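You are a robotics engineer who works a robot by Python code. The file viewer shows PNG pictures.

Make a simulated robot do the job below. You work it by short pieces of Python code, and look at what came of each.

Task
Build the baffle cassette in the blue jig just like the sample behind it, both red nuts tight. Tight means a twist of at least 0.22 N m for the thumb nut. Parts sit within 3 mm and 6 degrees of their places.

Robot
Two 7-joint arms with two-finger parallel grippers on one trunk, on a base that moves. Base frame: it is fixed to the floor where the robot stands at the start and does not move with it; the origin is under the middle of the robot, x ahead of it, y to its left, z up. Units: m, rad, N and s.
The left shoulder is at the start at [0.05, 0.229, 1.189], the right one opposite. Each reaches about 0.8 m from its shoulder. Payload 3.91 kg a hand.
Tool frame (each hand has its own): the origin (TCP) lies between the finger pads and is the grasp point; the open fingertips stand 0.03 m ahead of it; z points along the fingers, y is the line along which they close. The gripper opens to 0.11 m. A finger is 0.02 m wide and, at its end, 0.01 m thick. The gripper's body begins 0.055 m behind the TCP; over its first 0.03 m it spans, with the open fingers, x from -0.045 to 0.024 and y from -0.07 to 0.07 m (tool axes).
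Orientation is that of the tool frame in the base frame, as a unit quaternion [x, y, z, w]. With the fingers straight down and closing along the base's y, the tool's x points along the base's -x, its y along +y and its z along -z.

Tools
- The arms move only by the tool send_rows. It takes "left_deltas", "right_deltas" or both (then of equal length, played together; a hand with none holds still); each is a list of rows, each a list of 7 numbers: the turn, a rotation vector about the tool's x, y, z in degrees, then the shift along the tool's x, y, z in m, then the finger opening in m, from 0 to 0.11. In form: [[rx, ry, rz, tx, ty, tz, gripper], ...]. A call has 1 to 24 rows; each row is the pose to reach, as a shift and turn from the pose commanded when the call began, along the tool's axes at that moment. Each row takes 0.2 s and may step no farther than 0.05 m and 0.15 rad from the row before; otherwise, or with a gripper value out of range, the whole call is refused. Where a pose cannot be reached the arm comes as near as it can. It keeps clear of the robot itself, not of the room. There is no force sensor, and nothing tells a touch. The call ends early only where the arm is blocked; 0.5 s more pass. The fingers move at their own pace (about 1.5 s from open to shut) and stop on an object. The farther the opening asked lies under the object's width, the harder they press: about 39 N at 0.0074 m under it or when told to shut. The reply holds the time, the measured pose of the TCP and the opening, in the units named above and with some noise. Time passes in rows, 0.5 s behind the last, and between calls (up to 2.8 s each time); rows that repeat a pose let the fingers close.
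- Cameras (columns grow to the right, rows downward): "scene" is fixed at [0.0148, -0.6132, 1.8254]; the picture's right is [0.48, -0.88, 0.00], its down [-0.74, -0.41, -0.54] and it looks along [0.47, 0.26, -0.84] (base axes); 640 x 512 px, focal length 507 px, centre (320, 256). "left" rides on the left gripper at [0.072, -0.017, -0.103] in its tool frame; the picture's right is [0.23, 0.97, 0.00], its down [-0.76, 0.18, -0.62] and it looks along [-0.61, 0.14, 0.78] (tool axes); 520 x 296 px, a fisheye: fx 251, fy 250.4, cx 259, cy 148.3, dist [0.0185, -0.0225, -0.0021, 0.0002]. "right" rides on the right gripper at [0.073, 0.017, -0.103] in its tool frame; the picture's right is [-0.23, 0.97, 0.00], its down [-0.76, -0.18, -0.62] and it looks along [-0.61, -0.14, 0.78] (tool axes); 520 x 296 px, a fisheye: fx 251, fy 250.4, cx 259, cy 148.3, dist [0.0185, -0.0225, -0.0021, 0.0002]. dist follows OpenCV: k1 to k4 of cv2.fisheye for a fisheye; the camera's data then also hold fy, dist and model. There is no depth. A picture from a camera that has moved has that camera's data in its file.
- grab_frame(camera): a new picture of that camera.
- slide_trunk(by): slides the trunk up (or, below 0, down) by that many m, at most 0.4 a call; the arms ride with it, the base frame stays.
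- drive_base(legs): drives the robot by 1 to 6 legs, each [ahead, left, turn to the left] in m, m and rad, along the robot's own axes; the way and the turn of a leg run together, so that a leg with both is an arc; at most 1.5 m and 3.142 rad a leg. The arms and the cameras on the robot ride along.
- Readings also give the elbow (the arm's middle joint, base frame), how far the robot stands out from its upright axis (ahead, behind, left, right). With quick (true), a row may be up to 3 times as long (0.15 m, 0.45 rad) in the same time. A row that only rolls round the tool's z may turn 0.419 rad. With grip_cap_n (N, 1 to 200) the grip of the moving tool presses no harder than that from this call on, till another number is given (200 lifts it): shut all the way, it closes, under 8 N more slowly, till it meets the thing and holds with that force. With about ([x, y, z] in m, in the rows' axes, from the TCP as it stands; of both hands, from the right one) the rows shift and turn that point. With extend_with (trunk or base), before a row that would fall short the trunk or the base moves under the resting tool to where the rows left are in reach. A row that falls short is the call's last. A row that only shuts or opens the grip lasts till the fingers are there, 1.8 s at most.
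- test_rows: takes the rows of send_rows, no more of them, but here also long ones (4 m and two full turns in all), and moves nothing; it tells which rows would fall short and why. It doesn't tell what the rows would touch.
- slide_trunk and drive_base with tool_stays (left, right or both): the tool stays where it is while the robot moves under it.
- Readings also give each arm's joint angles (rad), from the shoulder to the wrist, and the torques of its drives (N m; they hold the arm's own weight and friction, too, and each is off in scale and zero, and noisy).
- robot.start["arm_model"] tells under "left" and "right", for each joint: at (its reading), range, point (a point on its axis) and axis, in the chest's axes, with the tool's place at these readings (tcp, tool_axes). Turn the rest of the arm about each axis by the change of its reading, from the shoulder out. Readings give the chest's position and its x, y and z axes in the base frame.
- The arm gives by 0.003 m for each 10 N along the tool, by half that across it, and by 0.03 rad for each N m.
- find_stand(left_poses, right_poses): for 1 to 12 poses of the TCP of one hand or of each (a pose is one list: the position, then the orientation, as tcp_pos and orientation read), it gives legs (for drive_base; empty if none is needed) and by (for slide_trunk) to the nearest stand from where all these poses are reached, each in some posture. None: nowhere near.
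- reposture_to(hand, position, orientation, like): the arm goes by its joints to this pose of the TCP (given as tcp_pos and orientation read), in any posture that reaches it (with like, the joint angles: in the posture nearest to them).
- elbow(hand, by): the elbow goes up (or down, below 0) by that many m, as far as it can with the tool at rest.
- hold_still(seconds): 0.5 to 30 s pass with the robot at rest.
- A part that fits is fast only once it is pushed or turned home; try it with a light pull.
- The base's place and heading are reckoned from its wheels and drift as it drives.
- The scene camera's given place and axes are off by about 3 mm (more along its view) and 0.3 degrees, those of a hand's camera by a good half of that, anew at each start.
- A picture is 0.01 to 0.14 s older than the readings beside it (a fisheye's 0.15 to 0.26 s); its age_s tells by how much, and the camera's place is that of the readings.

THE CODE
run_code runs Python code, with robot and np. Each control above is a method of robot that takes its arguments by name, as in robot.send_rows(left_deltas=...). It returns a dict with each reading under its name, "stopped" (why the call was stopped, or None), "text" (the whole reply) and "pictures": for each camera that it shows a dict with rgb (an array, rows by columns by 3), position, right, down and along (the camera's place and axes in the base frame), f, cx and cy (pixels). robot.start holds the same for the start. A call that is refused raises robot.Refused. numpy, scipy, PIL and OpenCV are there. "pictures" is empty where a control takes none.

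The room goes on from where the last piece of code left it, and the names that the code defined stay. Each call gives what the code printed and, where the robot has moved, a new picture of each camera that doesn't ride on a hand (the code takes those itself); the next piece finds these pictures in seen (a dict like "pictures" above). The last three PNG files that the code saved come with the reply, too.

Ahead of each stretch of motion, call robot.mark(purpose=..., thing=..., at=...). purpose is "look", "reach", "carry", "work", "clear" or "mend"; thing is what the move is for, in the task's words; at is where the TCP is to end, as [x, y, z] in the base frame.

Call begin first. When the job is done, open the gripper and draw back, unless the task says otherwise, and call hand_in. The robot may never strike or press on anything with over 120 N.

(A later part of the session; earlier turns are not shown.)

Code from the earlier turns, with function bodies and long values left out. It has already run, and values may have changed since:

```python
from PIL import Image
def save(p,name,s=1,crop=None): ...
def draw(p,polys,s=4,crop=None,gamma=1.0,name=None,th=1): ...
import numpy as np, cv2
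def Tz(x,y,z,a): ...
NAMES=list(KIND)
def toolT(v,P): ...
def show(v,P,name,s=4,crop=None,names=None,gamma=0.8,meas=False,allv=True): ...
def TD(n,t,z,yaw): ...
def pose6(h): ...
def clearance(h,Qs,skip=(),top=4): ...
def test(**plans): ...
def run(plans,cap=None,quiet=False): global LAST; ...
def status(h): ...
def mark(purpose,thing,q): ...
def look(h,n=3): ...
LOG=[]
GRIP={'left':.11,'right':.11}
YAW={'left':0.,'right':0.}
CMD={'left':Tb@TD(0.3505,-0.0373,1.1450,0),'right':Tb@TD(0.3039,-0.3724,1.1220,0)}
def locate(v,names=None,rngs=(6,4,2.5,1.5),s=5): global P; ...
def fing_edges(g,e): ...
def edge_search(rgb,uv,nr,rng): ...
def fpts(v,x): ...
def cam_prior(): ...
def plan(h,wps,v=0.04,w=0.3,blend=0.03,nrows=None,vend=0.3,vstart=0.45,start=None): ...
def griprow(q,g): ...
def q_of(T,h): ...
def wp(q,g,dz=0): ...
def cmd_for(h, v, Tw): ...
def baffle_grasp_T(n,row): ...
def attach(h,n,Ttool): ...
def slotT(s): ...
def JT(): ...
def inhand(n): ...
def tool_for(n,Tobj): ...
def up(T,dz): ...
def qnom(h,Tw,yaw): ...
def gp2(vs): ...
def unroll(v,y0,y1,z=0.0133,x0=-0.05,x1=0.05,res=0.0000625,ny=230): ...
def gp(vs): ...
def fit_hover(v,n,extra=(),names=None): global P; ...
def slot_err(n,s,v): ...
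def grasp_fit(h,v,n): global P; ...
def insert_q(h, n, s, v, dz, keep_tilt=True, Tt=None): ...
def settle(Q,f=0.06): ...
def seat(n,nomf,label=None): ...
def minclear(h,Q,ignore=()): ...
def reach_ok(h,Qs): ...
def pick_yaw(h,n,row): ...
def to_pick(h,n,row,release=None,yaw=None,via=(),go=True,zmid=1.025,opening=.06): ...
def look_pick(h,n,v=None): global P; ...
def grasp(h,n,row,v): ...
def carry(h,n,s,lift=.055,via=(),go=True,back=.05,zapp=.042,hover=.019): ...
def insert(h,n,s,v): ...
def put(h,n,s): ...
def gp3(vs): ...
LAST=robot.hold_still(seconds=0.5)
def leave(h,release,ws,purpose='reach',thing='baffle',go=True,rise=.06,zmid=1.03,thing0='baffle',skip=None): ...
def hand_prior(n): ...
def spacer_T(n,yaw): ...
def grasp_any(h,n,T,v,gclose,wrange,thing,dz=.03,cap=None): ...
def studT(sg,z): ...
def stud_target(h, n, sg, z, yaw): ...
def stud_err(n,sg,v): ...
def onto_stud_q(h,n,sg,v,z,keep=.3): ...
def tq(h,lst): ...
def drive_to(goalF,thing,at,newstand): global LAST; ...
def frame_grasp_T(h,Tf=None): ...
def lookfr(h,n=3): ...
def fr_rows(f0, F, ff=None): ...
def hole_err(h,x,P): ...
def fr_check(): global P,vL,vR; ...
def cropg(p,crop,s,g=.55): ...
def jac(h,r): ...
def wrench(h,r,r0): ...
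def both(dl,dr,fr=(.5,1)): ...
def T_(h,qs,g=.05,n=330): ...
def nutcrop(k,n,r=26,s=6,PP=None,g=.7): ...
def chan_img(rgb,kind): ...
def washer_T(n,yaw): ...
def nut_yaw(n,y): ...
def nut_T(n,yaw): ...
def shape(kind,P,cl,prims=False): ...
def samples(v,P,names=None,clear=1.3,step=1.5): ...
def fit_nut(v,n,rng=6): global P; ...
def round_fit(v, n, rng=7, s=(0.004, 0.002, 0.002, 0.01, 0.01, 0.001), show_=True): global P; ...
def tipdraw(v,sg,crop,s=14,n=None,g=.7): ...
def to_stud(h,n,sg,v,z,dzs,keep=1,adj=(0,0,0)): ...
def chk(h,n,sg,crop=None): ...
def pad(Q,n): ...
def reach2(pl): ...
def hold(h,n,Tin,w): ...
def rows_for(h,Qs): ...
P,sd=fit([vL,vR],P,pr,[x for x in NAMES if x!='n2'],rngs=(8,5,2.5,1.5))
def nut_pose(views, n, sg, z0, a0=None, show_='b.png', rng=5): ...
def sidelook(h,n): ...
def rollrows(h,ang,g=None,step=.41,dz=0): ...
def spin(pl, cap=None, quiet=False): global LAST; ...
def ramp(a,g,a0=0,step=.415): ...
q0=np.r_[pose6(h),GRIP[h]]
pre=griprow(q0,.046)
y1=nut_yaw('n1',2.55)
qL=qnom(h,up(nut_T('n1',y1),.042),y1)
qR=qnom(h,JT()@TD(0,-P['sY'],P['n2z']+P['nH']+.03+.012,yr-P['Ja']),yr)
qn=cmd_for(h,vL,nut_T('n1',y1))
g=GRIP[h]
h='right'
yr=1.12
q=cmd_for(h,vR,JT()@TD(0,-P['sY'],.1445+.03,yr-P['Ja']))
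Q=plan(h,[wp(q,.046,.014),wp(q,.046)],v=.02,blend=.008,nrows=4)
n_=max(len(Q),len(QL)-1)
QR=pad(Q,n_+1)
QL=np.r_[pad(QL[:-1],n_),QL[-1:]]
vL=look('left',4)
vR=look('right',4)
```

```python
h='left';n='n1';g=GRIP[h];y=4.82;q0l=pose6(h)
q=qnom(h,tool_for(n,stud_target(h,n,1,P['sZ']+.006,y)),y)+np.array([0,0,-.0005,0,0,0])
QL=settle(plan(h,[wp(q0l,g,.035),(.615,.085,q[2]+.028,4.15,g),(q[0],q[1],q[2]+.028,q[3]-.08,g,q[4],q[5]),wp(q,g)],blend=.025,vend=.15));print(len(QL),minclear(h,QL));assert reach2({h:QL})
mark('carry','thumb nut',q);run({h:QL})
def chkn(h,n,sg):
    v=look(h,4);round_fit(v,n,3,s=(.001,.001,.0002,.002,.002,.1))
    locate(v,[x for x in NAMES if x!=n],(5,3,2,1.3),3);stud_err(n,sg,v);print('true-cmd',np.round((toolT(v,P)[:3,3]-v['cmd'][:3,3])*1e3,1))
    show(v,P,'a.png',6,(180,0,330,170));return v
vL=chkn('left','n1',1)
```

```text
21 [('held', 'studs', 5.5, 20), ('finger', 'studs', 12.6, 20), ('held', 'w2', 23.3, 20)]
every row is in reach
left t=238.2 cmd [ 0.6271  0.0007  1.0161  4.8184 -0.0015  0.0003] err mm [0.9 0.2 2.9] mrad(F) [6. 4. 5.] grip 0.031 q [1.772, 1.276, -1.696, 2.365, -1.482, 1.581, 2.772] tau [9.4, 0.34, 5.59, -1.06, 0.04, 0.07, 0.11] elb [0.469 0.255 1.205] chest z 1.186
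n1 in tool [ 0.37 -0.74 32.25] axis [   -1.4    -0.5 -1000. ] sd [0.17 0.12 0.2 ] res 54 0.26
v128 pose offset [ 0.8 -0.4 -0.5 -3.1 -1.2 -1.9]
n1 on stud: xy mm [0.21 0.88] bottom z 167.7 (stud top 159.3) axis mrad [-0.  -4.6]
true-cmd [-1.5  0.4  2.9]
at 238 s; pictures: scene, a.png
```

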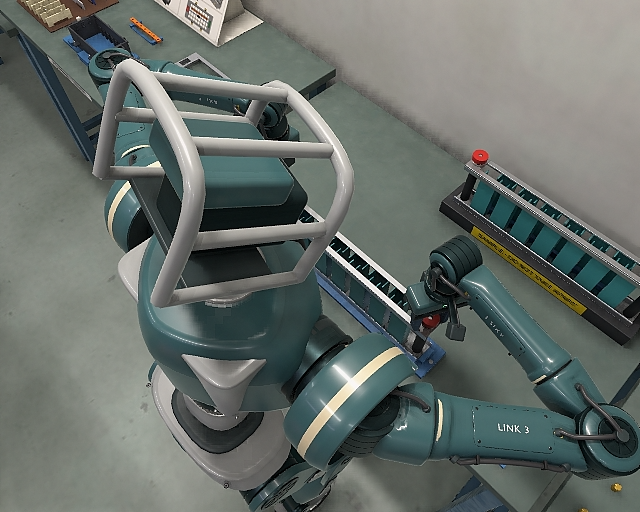

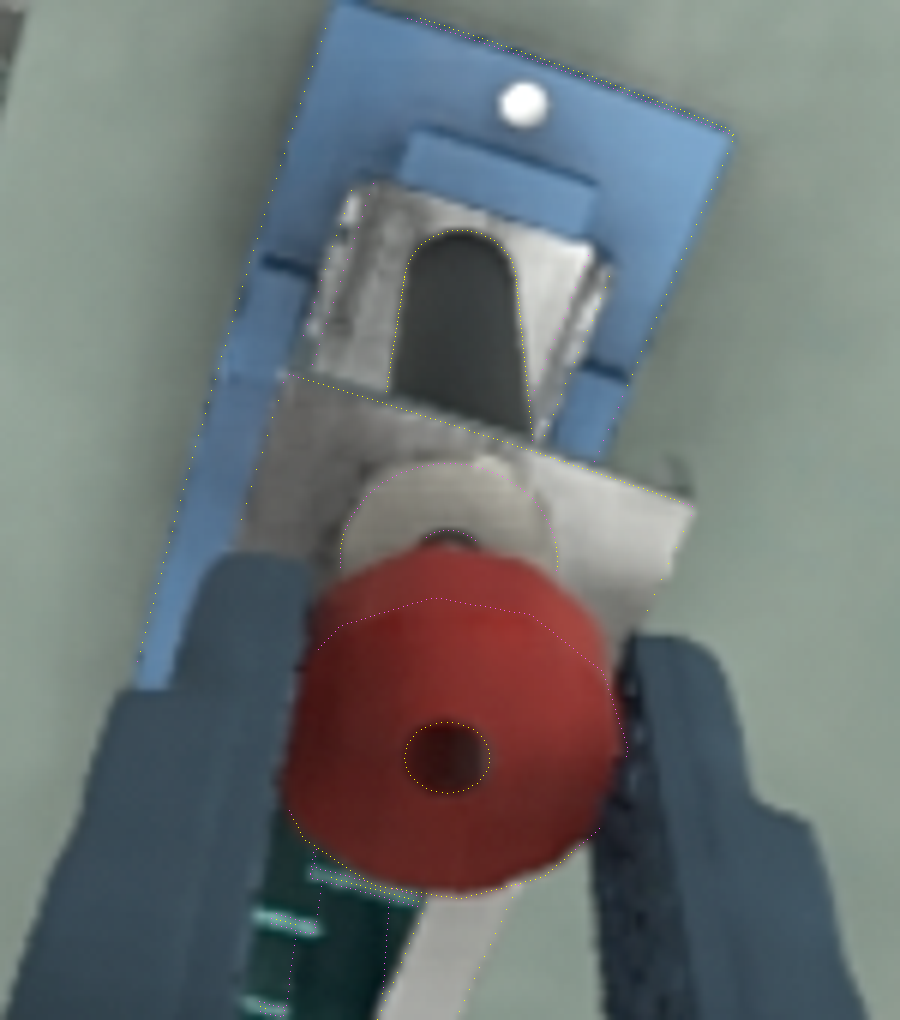

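```python
r00=LAST;Q=to_stud('left','n1',1,vL,.153,(.011,.006,.002,.0002,0))
mark('carry','thumb nut',Q[-1]);run({'left':Q});print(np.round(wrench('left',LAST,r00),2))
vL=chkn('left','n1',1)
```

```text
[ -0.2  -0.9 -14.7   0.    0.    0. ]
left t=239.5 cmd [ 0.6268 -0.0001  1.0014  4.8184 -0.0015  0.0003] err mm [-0.5  0.4  0.3] mrad(F) [9. 4. 8.] grip 0.0307 q [1.733, 1.278, -1.717, 2.372, -1.531, 1.553, 2.773] tau [8.43, -1.22, 5.56, -0.42, 0.31, -0.5, 0.17] elb [0.469 0.254 1.201] chest z 1.186
[-1.27  6.55  2.16 -0.61 -0.22 -0.06]
n1 in tool [ 0.75 -0.63 32.27] axis [   -1.5    -0.5 -1000. ] sd [0.18 0.14 0.2 ] res 56 0.19
v129 pose offset [ 1.6  0.9 -0.5 -1.5 -2.6 -2.8]
n1 on stud: xy mm [-0.33  1.98] bottom z 151.1 (stud top 159.3) axis mrad [ 2.4 -5.8]
true-cmd [-1.8  2.   1. ]
at 240 s; pictures: scene, a.png
```

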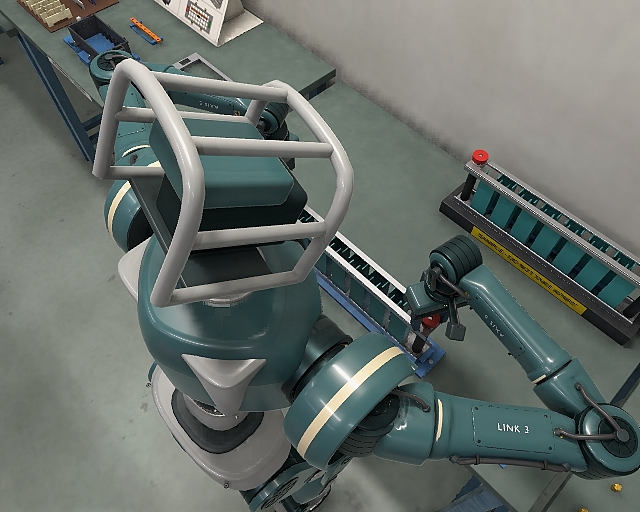

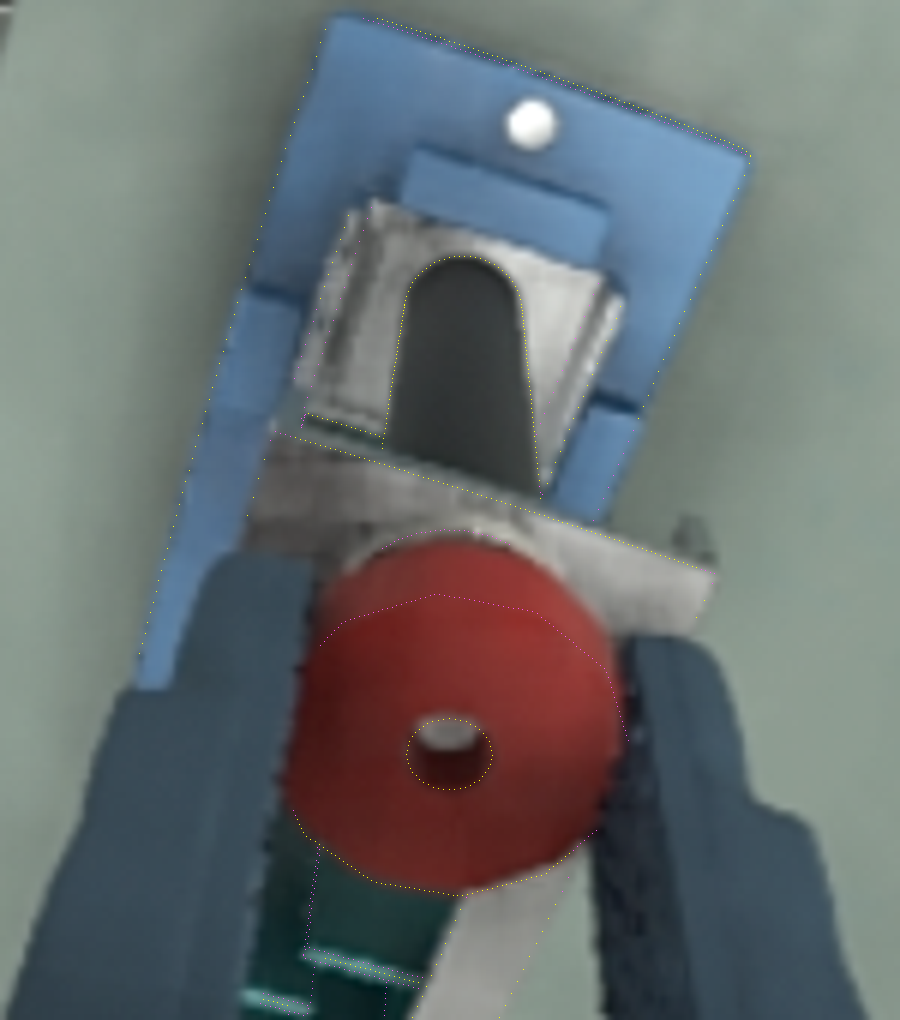

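```python
q=pose6('left')+[0,.001,-.0035,0,0,0];Q=np.array([np.r_[q,GRIP['left']]])
mark('work','thumb nut',q);run({'left':Q});print(np.round(wrench('left',LAST,r00),2))
vL=look('left',4);a=draw(vL['p'],[],10,(225,95,285,155),.6)
Qt=np.array([np.r_[q+[0,0,0,-k*.4,0,0],.027] for k in range(1,15)]);assert reach2({'left':Qt})
spin({'left':ramp(5.59,.027)+[(5.6,.027)]});print(np.round(wrench('left',LAST,r00),2))
vL=look('left',4);b=draw(vL['p'],[],10,(225,95,285,155),.6);Image.fromarray(np.concatenate([a,b],1)).save('a.png');save(vL['p'],'b.png',2)
```

```text
left t=240.0 cmd [ 0.6268  0.0009  0.9979  4.8184 -0.0015  0.0003] err mm [-0.5 -0.6  3.8] mrad(F) [6. 4. 8.] grip 0.0307 q [1.731, 1.281, -1.716, 2.368, -1.532, 1.552, 2.77] tau [6.32, -0.69, 4.36, -0.47, 0.16, -0.11, 0.11] elb [0.469 0.254 1.201] chest z 1.1853
[-0.68  4.3   7.71 -0.6  -0.16  0.  ]
every row is in reach
left t=243.2 cmd [ 0.6268  0.0009  0.9979 -0.7816 -0.0015  0.0003] err mm [-2.4  0.5  3.2] mrad(F) [ 1.  6. 13.] grip 0.0307 q [1.763, 1.283, -1.73, 2.368, -1.508, 1.552, -2.827] tau [8.04, -0.87, 5.02, -1.58, -0.6, -0.4, 0.06] elb [0.469 0.257 1.195] chest z 1.1785
[-5.03  4.09  6.44 -0.65 -0.18  0.05]
at 243 s; pictures: scene, a.png, b.png
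```

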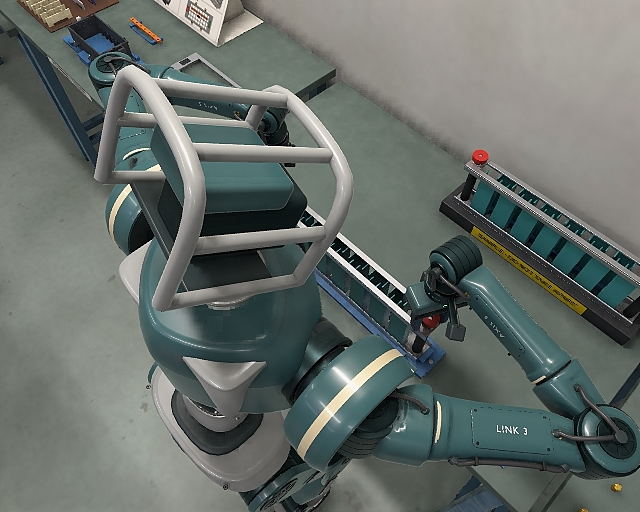

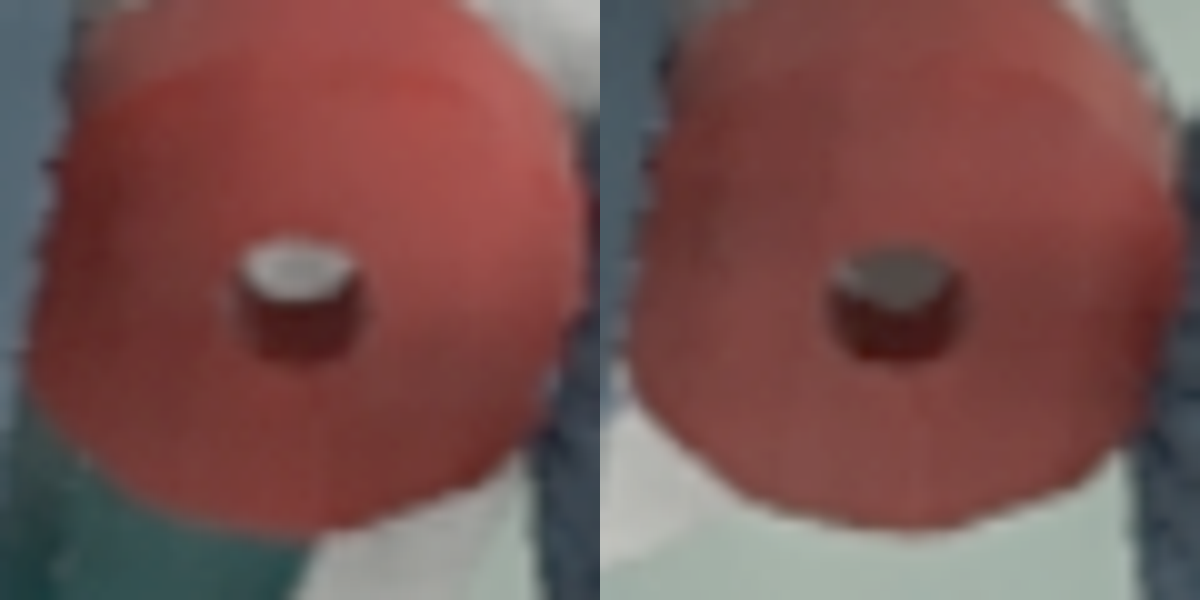

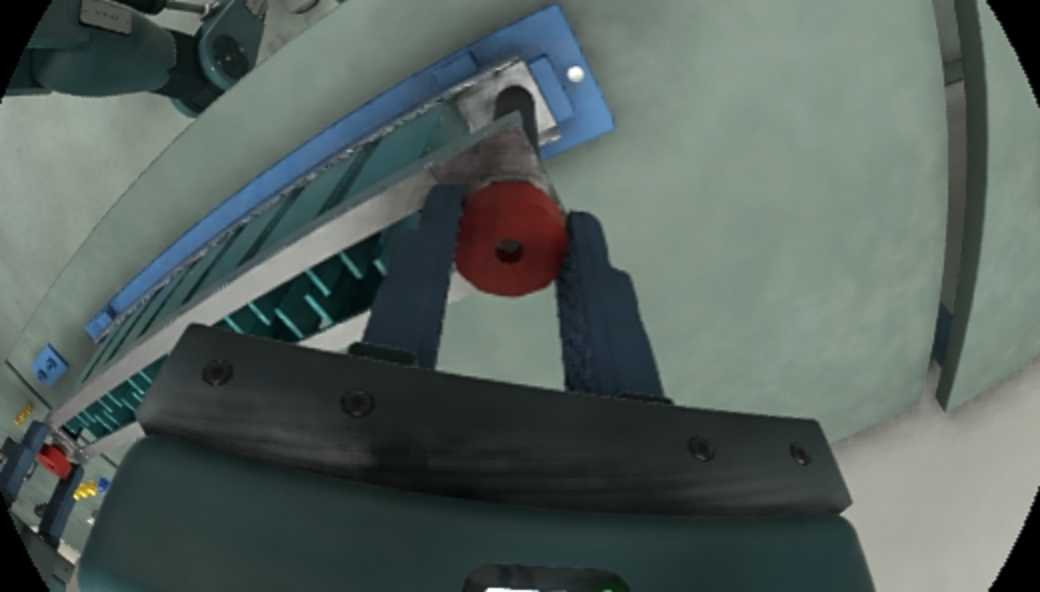

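```python
P['n1z']=.148;seat('n1',studT(1,lambda P:P['n1z']),'nutL')
GO,GC=.044,.026
def spin(pl,cap=None,quiet=False):
    # pl: hand -> list of (cumulated roll, clockwise from above; cumulated shift down; opening)
    global LAST
    n=max(len(x) for x in pl.values());kw={}
    for h,x in pl.items():
        x=list(x)+[x[-1]]*(n-len(x));kw[h+'_deltas']=[[0,0,float(np.degrees(a)),0,0,float(z),float(g)] for a,z,g in x]
    if cap: kw['grip_cap_n']=cap
    r=robot.send_rows(**kw);LAST=r;LOG.append({k:x for k,x in r.items() if k!='pictures'})
    if r['stopped']: print('STOPPED',r['stopped'],r['text']);raise RuntimeError(r['stopped'])
    for h,x in pl.items():
        a,z,g=x[-1];CMD[h]=CMD[h]@Tz(0,0,z,a);YAW[h]-=a;GRIP[h]=g
        if not quiet: status(h)
    return r
def stroke(a,dz,g,grip=True):
    s=np.sign(a);n=int(np.ceil((abs(a)-.145)/.417))
    return ([(0,0,g)] if grip else [])+[(s*.14,dz,g)]+[(s*.14+(a-s*.145)*(k+1)/n,dz,g) for k in range(n)]+[(a,dz,g)]
TURN={'left':5.6,'right':5.61}
mark('work','thumb nut',pose6('right'))
spin({'right':stroke(5.56,.0013,GC),'left':stroke(-5.56,0,GO)},cap=14);TURN['right']+=5.56
def peek(name='a.png'):
    global vL,vR
    vL=look('left',4);vR=look('right',4)
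    Image.fromarray(np.concatenate([draw(vL['p'],[],7,(205,75,305,165),.6),draw(vR['p'],[],7,(213,75,313,165),.6)],1)).save(name)
peek()
locate(vL,[x for x in NAMES if x!='n1'],(6,4,2,1.3),4);print('left tool vs stud',np.round((np.linalg.inv(JT()@Tz(0,P['sY'],0,0))@toolT(vL,P))[:3,2:]*1e3,1).T)
```

```text
right t=247.9 cmd [ 0.6257 -0.4329  0.9908 -4.4448 -0.0027 -0.0008] err mm [1.5 1.5 0.9] mrad(F) [ 4. -5. -2.] grip 0.0309 q [1.325, 0.894, -1.292, 2.353, -1.625, 1.735, 2.735] tau [9.36, 0.31, 3.65, 1.62, 0.82, 0.19, 0.04] elb [ 0.563 -0.724  1.136] chest z 1.1782
left t=247.9 cmd [ 0.6268  0.0009  0.9979  4.7784 -0.0015  0.0003] err mm [-0.5 -0.5  1.2] mrad(F) [-0.  1.  6.] grip 0.0439 q [1.78, 1.281, -1.758, 2.372, -1.518, 1.538, 2.73] tau [8.94, -0.19, 5.55, -0.97, -0.05, 0.05, 0.24] elb [0.47  0.255 1.199] chest z 1.1782
v132 pose offset [ 1.1  0.3 -0.1 -4.2 -0.6 -4.1]
left tool vs stud [[    2.4    -1.6 -1000. ]
 [    1.      0.6   180. ]]
at 248 s; pictures: scene, a.png
```

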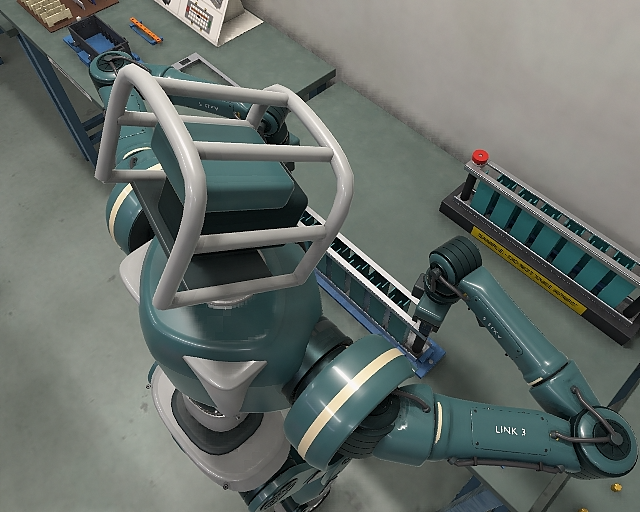

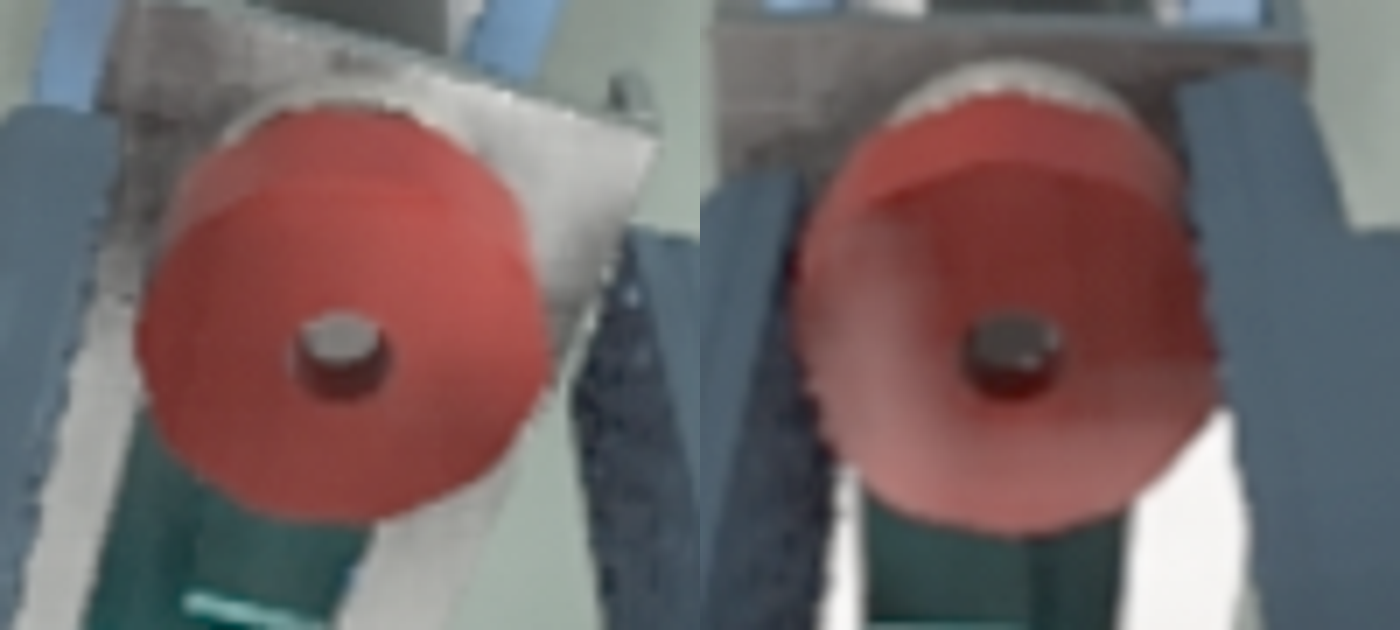

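```python
def tau7(h): return LAST[h+'_joint torques'][6]
mark('work','thumb nut',pose6('left'))
spin({'left':stroke(5.56,.0015,GC),'right':stroke(-5.56,-.0007,GO)});TURN['left']+=5.56;peek('a.png')
assert tau7('left')>-.12
mark('work','thumb nut',pose6('right'))
spin({'right':stroke(5.56,.0013,GC),'left':stroke(-5.56,0,GO)});TURN['right']+=5.56;peek('b.png');print(TURN)
```

```text
left t=252.6 cmd [ 0.6268  0.0009  0.9964 -0.7816 -0.0015  0.0003] err mm [-1.7 -0.   1.4] mrad(F) [2. 2. 6.] grip 0.0309 q [1.728, 1.283, -1.714, 2.372, -1.532, 1.546, -2.829] tau [9.24, 0.34, 5.4, -0.76, -0.09, 0.02, 0.25] elb [0.47  0.256 1.191] chest z 1.1815
right t=252.6 cmd [ 0.6257 -0.4329  0.9915  1.1152 -0.0027 -0.0008] err mm [1.2 0.6 2.8] mrad(F) [3. 4. 5.] grip 0.0439 q [1.375, 0.899, -1.351, 2.347, -1.609, 1.702, -2.833] tau [9.43, 0.05, 4.46, 0.53, 0.01, 0.02, 0.03] elb [ 0.562 -0.724  1.144] chest z 1.1815
right t=257.1 cmd [ 0.6257 -0.4329  0.9902 -4.4448 -0.0027 -0.0008] err mm [1.4 0.6 2.1] mrad(F) [3. 1. 1.] grip 0.0311 q [1.339, 0.892, -1.3, 2.349, -1.613, 1.735, 2.735] tau [8.87, 0.88, 3.95, 0.84, 0.63, 0.56, 0.03] elb [ 0.567 -0.723  1.135] chest z 1.1769
left t=257.1 cmd [ 0.6268  0.0009  0.9964  4.7784 -0.0015  0.0003] err mm [-0.8  0.9  2.3] mrad(F) [ 3. -1. 12.] grip 0.0438 q [1.833, 1.279, -1.812, 2.372, -1.511, 1.527, 2.733] tau [8.99, -0.08, 5.32, -0.72, -0.09, 0.0, 0.08] elb [0.468 0.257 1.199] chest z 1.1769
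{'left': 11.16, 'right': 16.73}
at 257 s; pictures: scene, a.png, b.png
```

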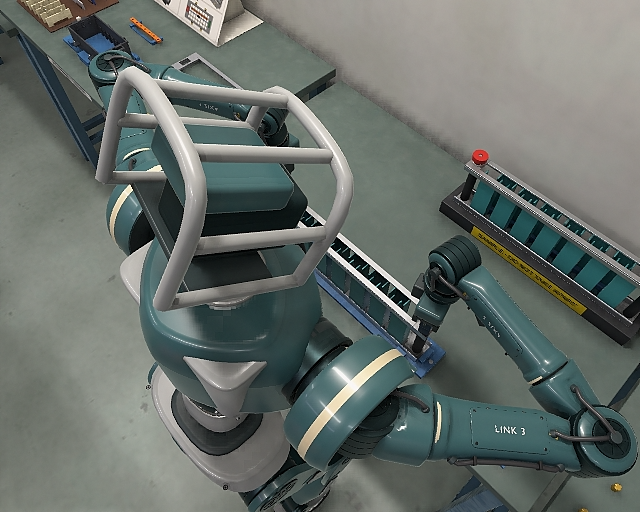

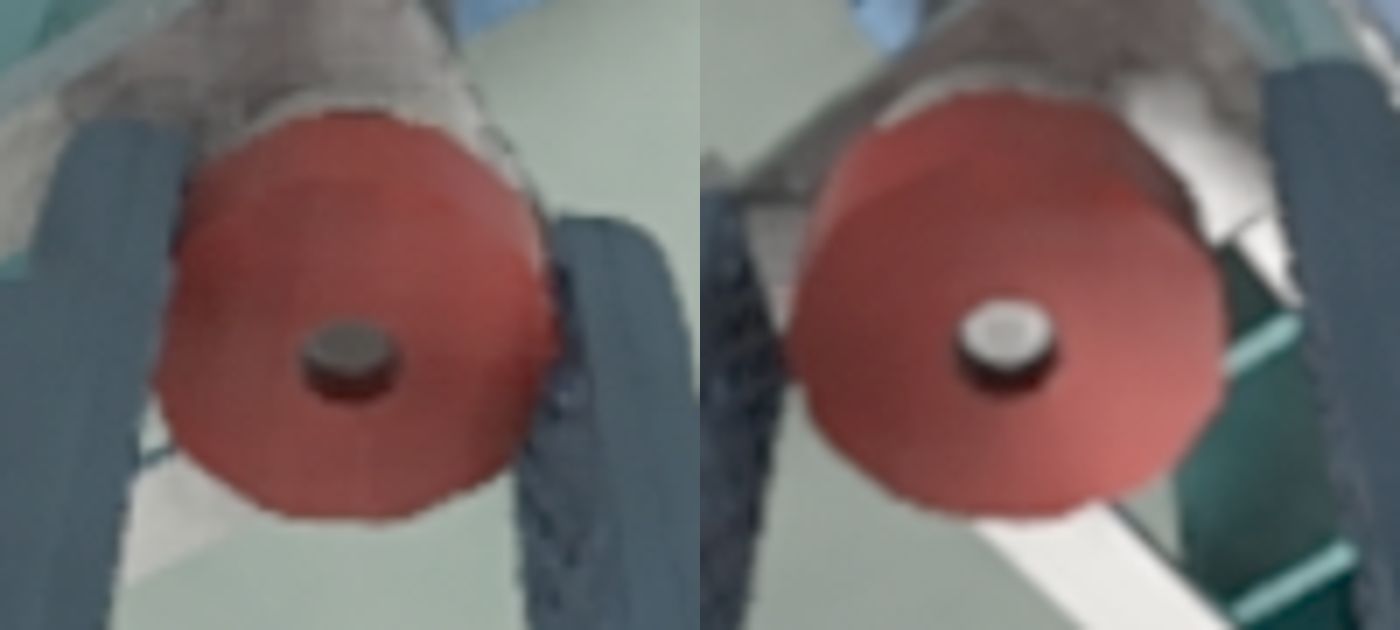

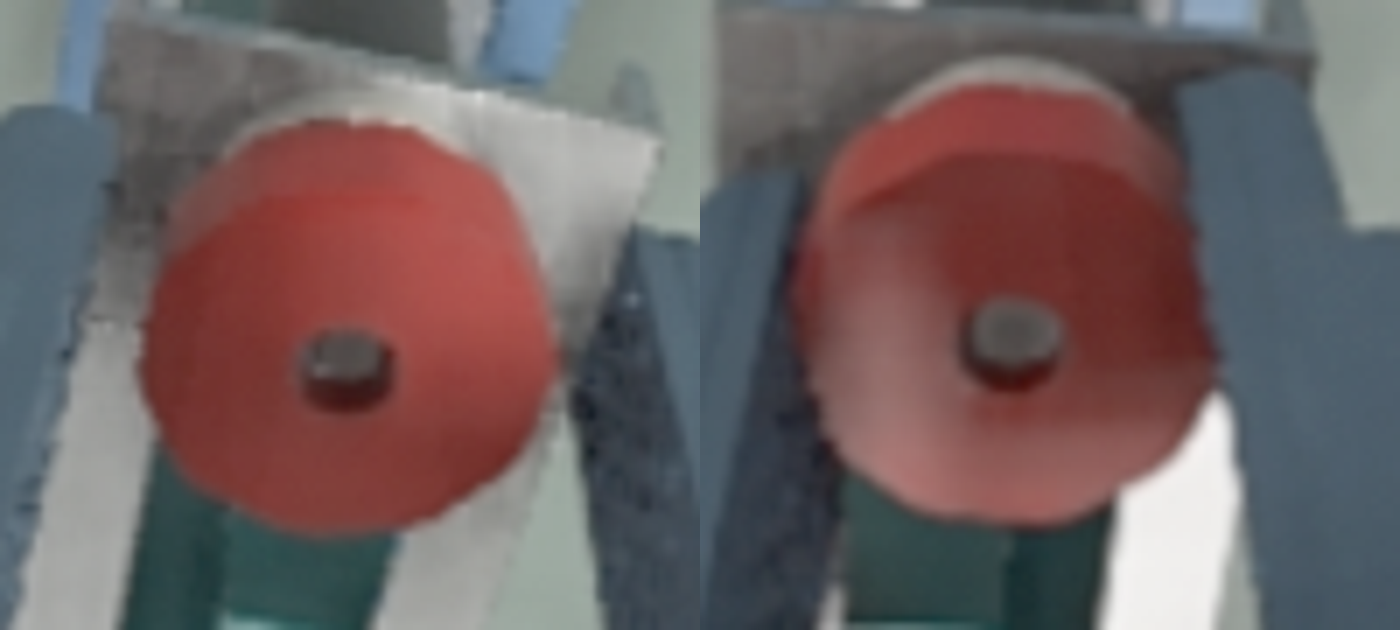

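```python
mark('work','thumb nut',pose6('left'))
spin({'left':stroke(5.56,.0013,GC),'right':stroke(-5.56,-.001,GO)});TURN['left']+=5.56;peek('a.png')
assert tau7('left')>-.12
mark('work','thumb nut',pose6('right'))
spin({'right':stroke(5.56,.0012,GC),'left':stroke(-5.56,0,GO)});TURN['right']+=5.56;peek('b.png');print(TURN)
```

```text
left t=261.7 cmd [ 0.6268  0.0009  0.9951 -0.7816 -0.0015  0.0003] err mm [-0.8 -0.6  1.3] mrad(F) [2. 4. 8.] grip 0.0311 q [1.698, 1.281, -1.695, 2.37, -1.543, 1.546, -2.827] tau [9.6, 0.55, 5.5, -0.67, -0.16, 0.09, 0.27] elb [0.468 0.255 1.195] chest z 1.1822
right t=261.7 cmd [ 0.6257 -0.4329  0.9912  1.1152 -0.0027 -0.0008] err mm [1.2 0.6 2.6] mrad(F) [6. 3. 5.] grip 0.0441 q [1.361, 0.902, -1.346, 2.347, -1.618, 1.702, -2.838] tau [10.33, 0.57, 4.59, 0.4, 0.08, 0.08, 0.04] elb [ 0.565 -0.724  1.144] chest z 1.1822
right t=266.2 cmd [ 0.6257 -0.4329  0.99   -4.4448 -0.0027 -0.0008] err mm [0.7 1.2 1.9] mrad(F) [ 6. -6.  6.] grip 0.0311 q [1.33, 0.894, -1.292, 2.353, -1.62, 1.737, 2.73] tau [9.09, 1.49, 4.49, 0.99, 0.46, 0.45, 0.07] elb [ 0.568 -0.721  1.133] chest z 1.1776
left t=266.2 cmd [ 0.6268  0.0009  0.9951  4.7784 -0.0015  0.0003] err mm [-0.3  0.   0.6] mrad(F) [ 2. -3. 11.] grip 0.044 q [1.803, 1.281, -1.787, 2.37, -1.52, 1.529, 2.733] tau [8.99, -0.31, 5.57, -0.85, -0.05, 0.06, 0.17] elb [0.469 0.255 1.198] chest z 1.1776
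{'left': 16.72, 'right': 22.29}
at 266 s; pictures: scene, a.png, b.png
```

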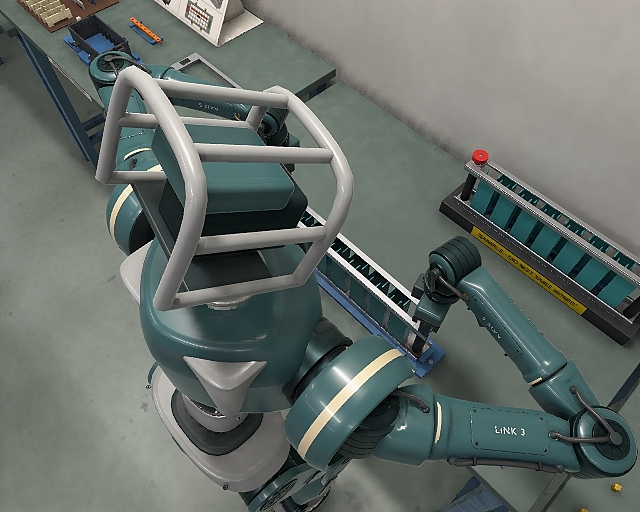

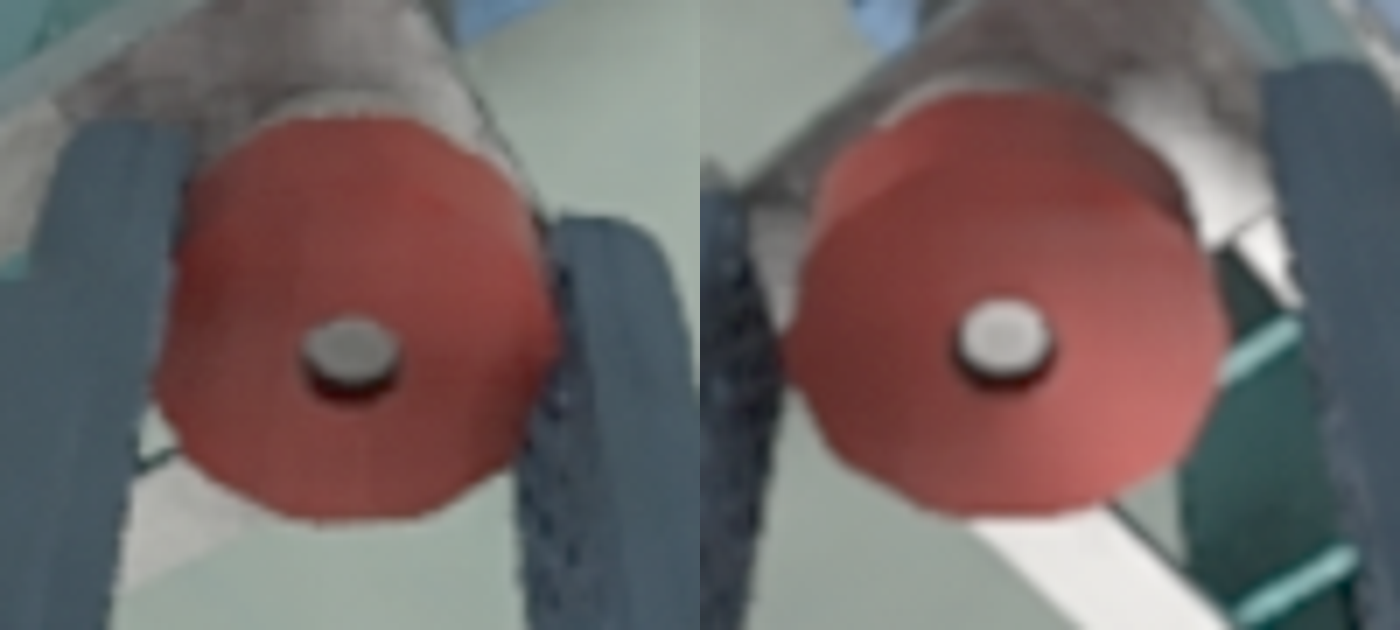

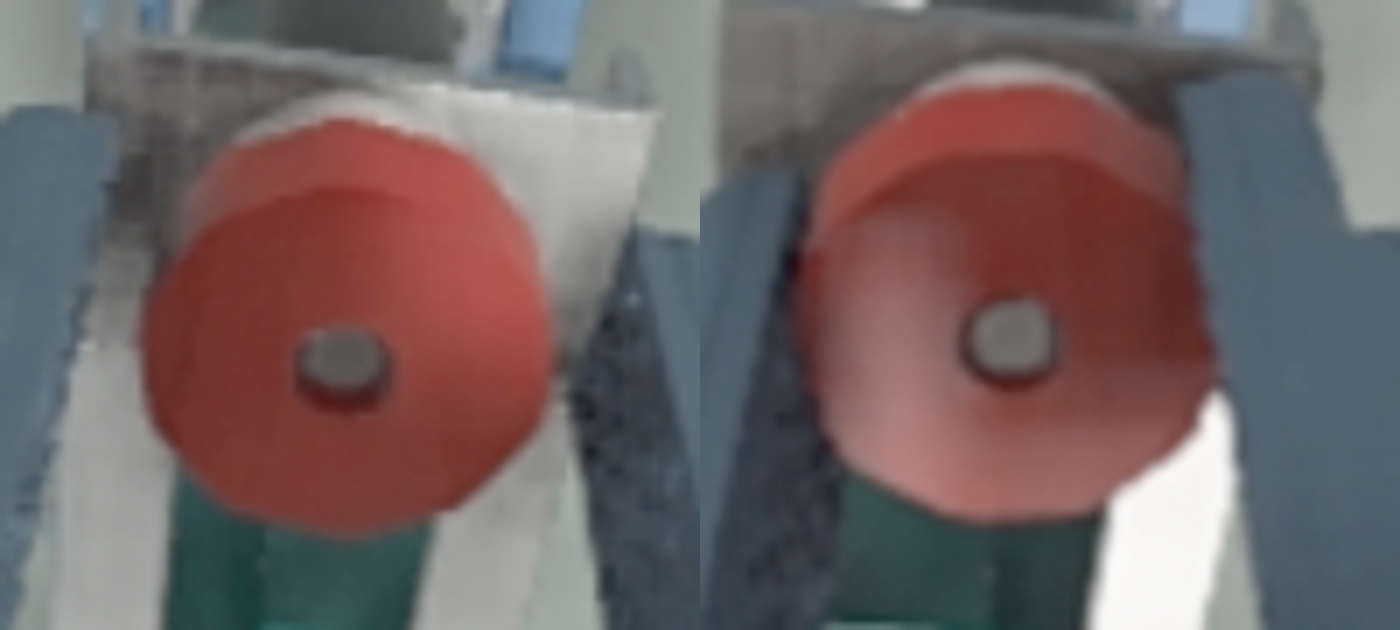

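```python
mark('work','thumb nut',pose6('left'))
spin({'left':stroke(5.56,.0012,GC),'right':stroke(-5.56,-.001,GO)});TURN['left']+=5.56;peek('a.png')
assert tau7('left')>-.12
mark('work','thumb nut',pose6('right'))
spin({'right':stroke(1.39,.0008,GC),'left':stroke(-1.39,0,GO)});TURN['right']+=1.39;used=1.39
while used<5.5 and tau7('right')<.2:
    spin({'right':[(a,0,GC) for a,_ in ramp(.834,0,step=.4175)],'left':[(a,0,GO) for a,_ in ramp(-.834,0,step=.4175)]},quiet=True);TURN['right']+=.834;used+=.834;print(round(used,2),tau7('right'),LAST['right_gripper_width'])
status('right');status('left');peek('b.png');print(TURN,used)
```

```text
left t=270.6 cmd [ 0.6268  0.0009  0.9939 -0.7816 -0.0015  0.0003] err mm [-0.7 -0.8  0.6] mrad(F) [6. 1. 8.] grip 0.0312 q [1.716, 1.281, -1.712, 2.374, -1.545, 1.543, -2.826] tau [9.4, 0.22, 5.55, -0.54, 0.03, 0.06, 0.29] elb [0.47  0.256 1.191] chest z 1.1802
right t=270.6 cmd [ 0.6257 -0.4329  0.991   1.1152 -0.0027 -0.0008] err mm [ 1.6 -0.3  0.6] mrad(F) [6. 1. 5.] grip 0.0439 q [1.363, 0.902, -1.339, 2.349, -1.613, 1.707, -2.834] tau [9.37, 0.47, 4.57, 0.49, 0.04, -0.01, -0.03] elb [ 0.564 -0.723  1.142] chest z 1.1802
right t=273.3 cmd [ 0.6257 -0.4329  0.9902 -0.2748 -0.0027 -0.0008] err mm [1.1 1.2 2.5] mrad(F) [ 3. -1.  1.] grip 0.0314 q [1.384, 0.899, -1.339, 2.351, -1.595, 1.71, -1.433] tau [9.88, 0.81, 4.7, -0.04, -0.58, 0.42, 0.04] elb [ 0.566 -0.723  1.142] chest z 1.1742
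left t=273.3 cmd [ 0.6268  0.0009  0.9939  0.6084 -0.0015  0.0003] err mm [-0.6 -0.3  1.1] mrad(F) [ 5.  1. 10.] grip 0.0439 q [1.81, 1.278, -1.787, 2.372, -1.513, 1.534, -1.433] tau [8.97, -0.77, 5.61, -1.02, 0.03, 0.04, 0.1] elb [0.468 0.256 1.196] chest z 1.1742
2.22 0.01 0.0314
3.06 0.13 0.0313
3.89 0.33 0.0324
right t=276.1 cmd [ 0.6257 -0.4329  0.9902 -2.7768 -0.0027 -0.0008] err mm [1.  1.  2.3] mrad(F) [ 3. -1. 16.] grip 0.0324 q [1.353, 0.895, -1.306, 2.353, -1.604, 1.731, 1.052] tau [10.21, 0.62, 4.75, -0.11, -0.16, 0.01, 0.33] elb [ 0.566 -0.723  1.135] chest z 1.1739
left t=276.1 cmd [ 0.6268  0.0009  0.9939  3.1104 -0.0015  0.0003] err mm [-0.4 -1.9  1.3] mrad(F) [ 5.  4. 15.] grip 0.0439 q [1.813, 1.274, -1.791, 2.367, -1.51, 1.534, 1.068] tau [9.1, -0.83, 5.59, -0.84, -0.03, -0.02, 0.14] elb [0.472 0.255 1.195] chest z 1.1739
{'left': 22.279999999999998, 'right': 26.182} 3.892
at 276 s; pictures: scene, a.png, b.png
```

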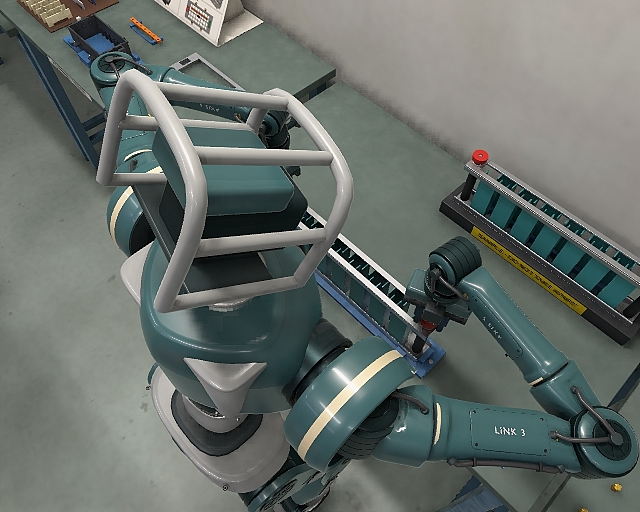

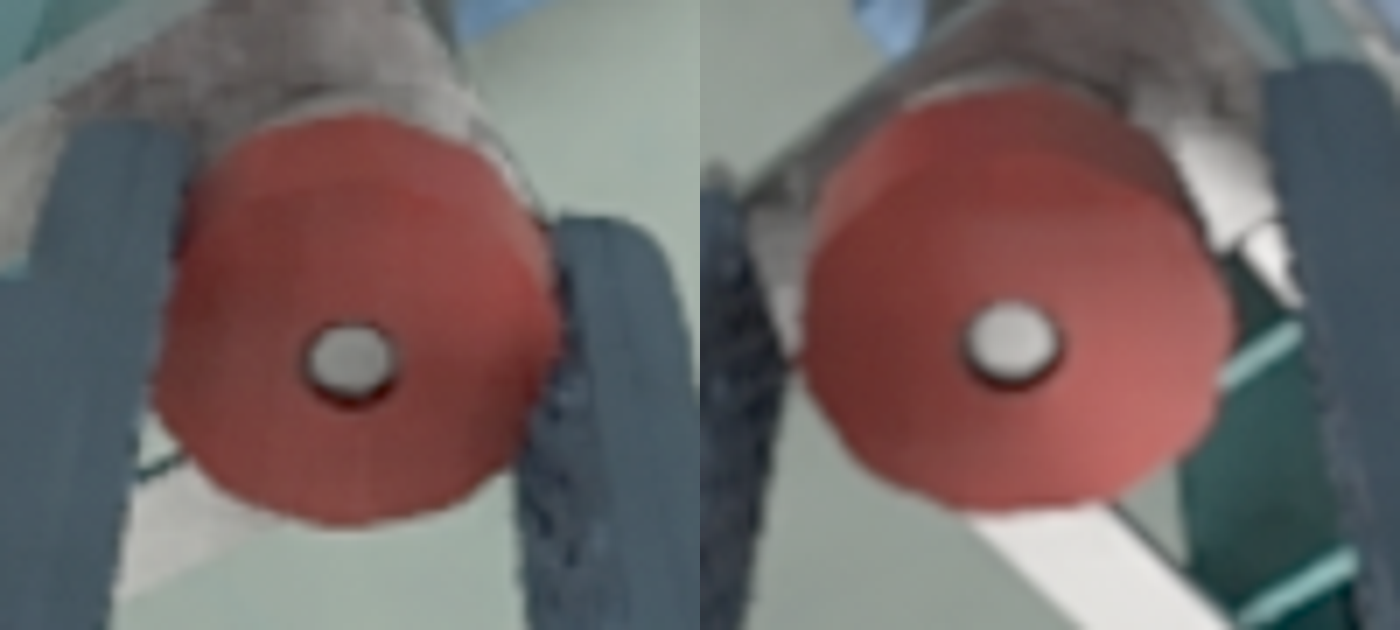

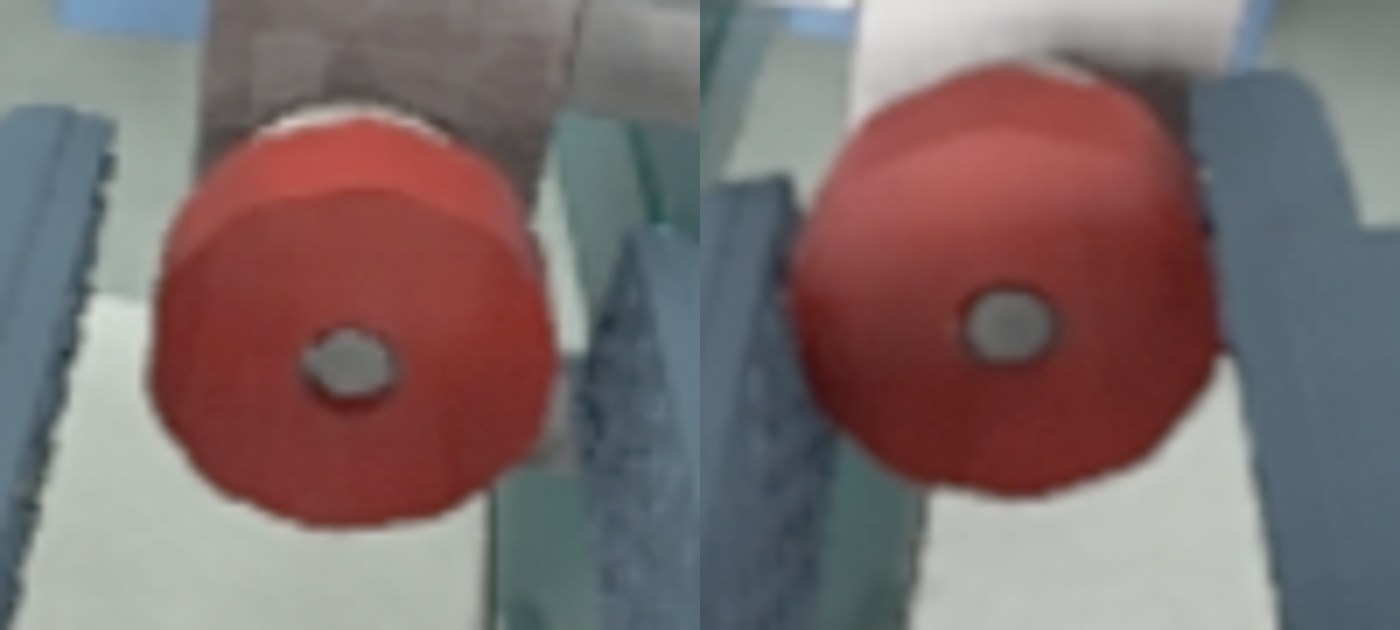

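```python
mark('work','thumb nut',pose6('right'))
spin({'right':[(.05,0,GC),(.15,0,GC),(.25,0,GC)],'left':[(-.35,0,GO),(-.75,0,GO),(-1.1,0,GO)]},cap=22);TURN['right']+=.25
peek('a.png')
```

```text
right t=277.2 cmd [ 0.6257 -0.4329  0.9902 -3.0268 -0.0027 -0.0008] err mm [0.9 1.3 2.3] mrad(F) [ 3. -1. 12.] grip 0.033 q [1.344, 0.895, -1.307, 2.354, -1.614, 1.73, 1.307] tau [10.22, 0.44, 4.24, 0.1, -0.14, 0.23, 0.28] elb [ 0.567 -0.723  1.138] chest z 1.1783
left t=277.2 cmd [ 0.6268  0.0009  0.9939  4.2104 -0.0015  0.0003] err mm [-0.5 -0.8 -0.1] mrad(F) [5. 2. 8.] grip 0.0439 q [1.808, 1.274, -1.798, 2.37, -1.522, 1.525, 2.166] tau [9.95, 0.11, 5.65, -0.5, 0.0, 0.1, 0.1] elb [0.47  0.254 1.197] chest z 1.1783
at 277 s; pictures: scene, a.png
```

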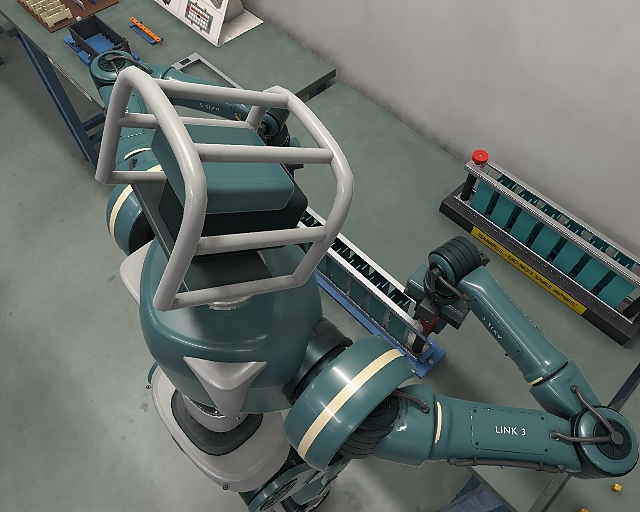

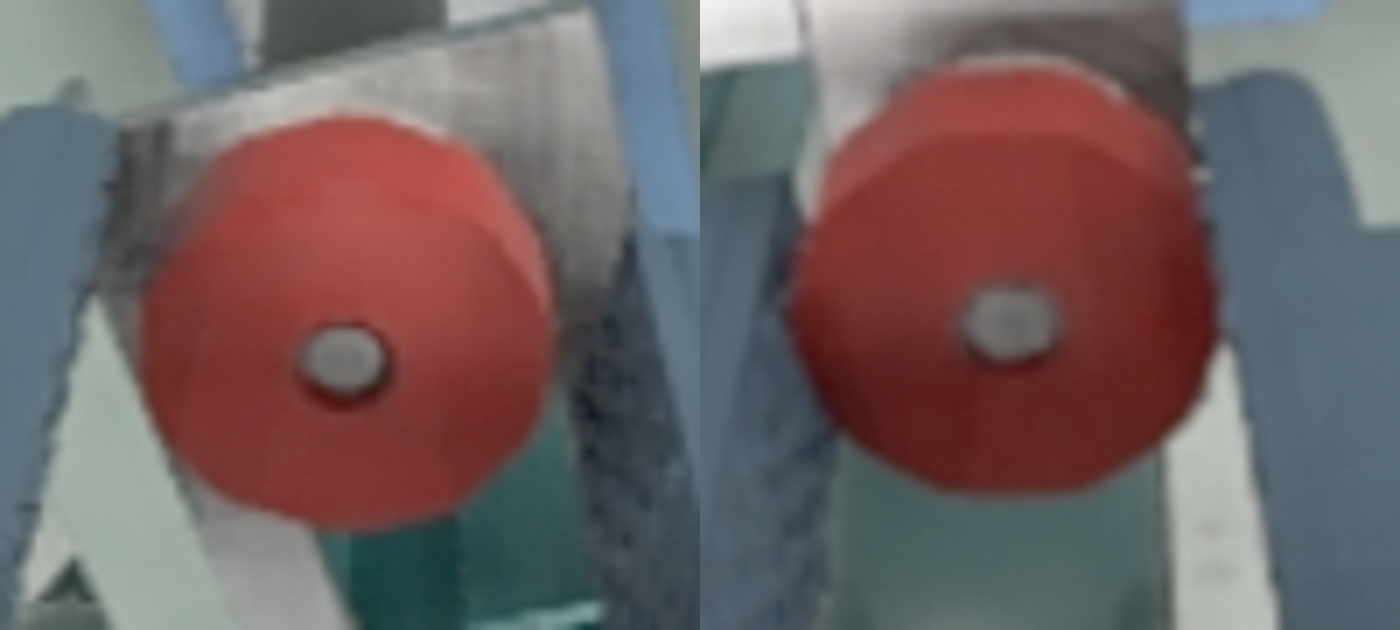

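```python
L=stroke(2.4,.0008,GC);n_=len(L);R=[(0,0,GC)]+[(.34*(k+1)/(n_-1),0,GC) for k in range(n_-1)]
mark('work','thumb nut',pose6('left'))
spin({'left':L,'right':R},cap=22);TURN['left']+=2.4;TURN['right']+=.34
peek('a.png')
```

```text
left t=280.3 cmd [ 0.6268  0.0009  0.9931  1.8104 -0.0015  0.0003] err mm [-2.1 -1.2  1.7] mrad(F) [4. 0. 2.] grip 0.0327 q [1.785, 1.278, -1.759, 2.372, -1.515, 1.541, -0.241] tau [9.56, 0.58, 5.57, -1.66, -0.41, 0.15, 0.08] elb [0.468 0.256 1.189] chest z 1.173
right t=280.3 cmd [ 0.6257 -0.4329  0.9902 -3.3668 -0.0027 -0.0008] err mm [1.2 1.6 2.3] mrad(F) [ 5.  1. 10.] grip 0.0308 q [1.367, 0.895, -1.314, 2.349, -1.593, 1.726, 1.648] tau [9.61, 1.25, 4.84, 0.02, -0.13, -0.09, 0.17] elb [ 0.566 -0.723  1.137] chest z 1.173
at 280 s; pictures: scene, a.png
```

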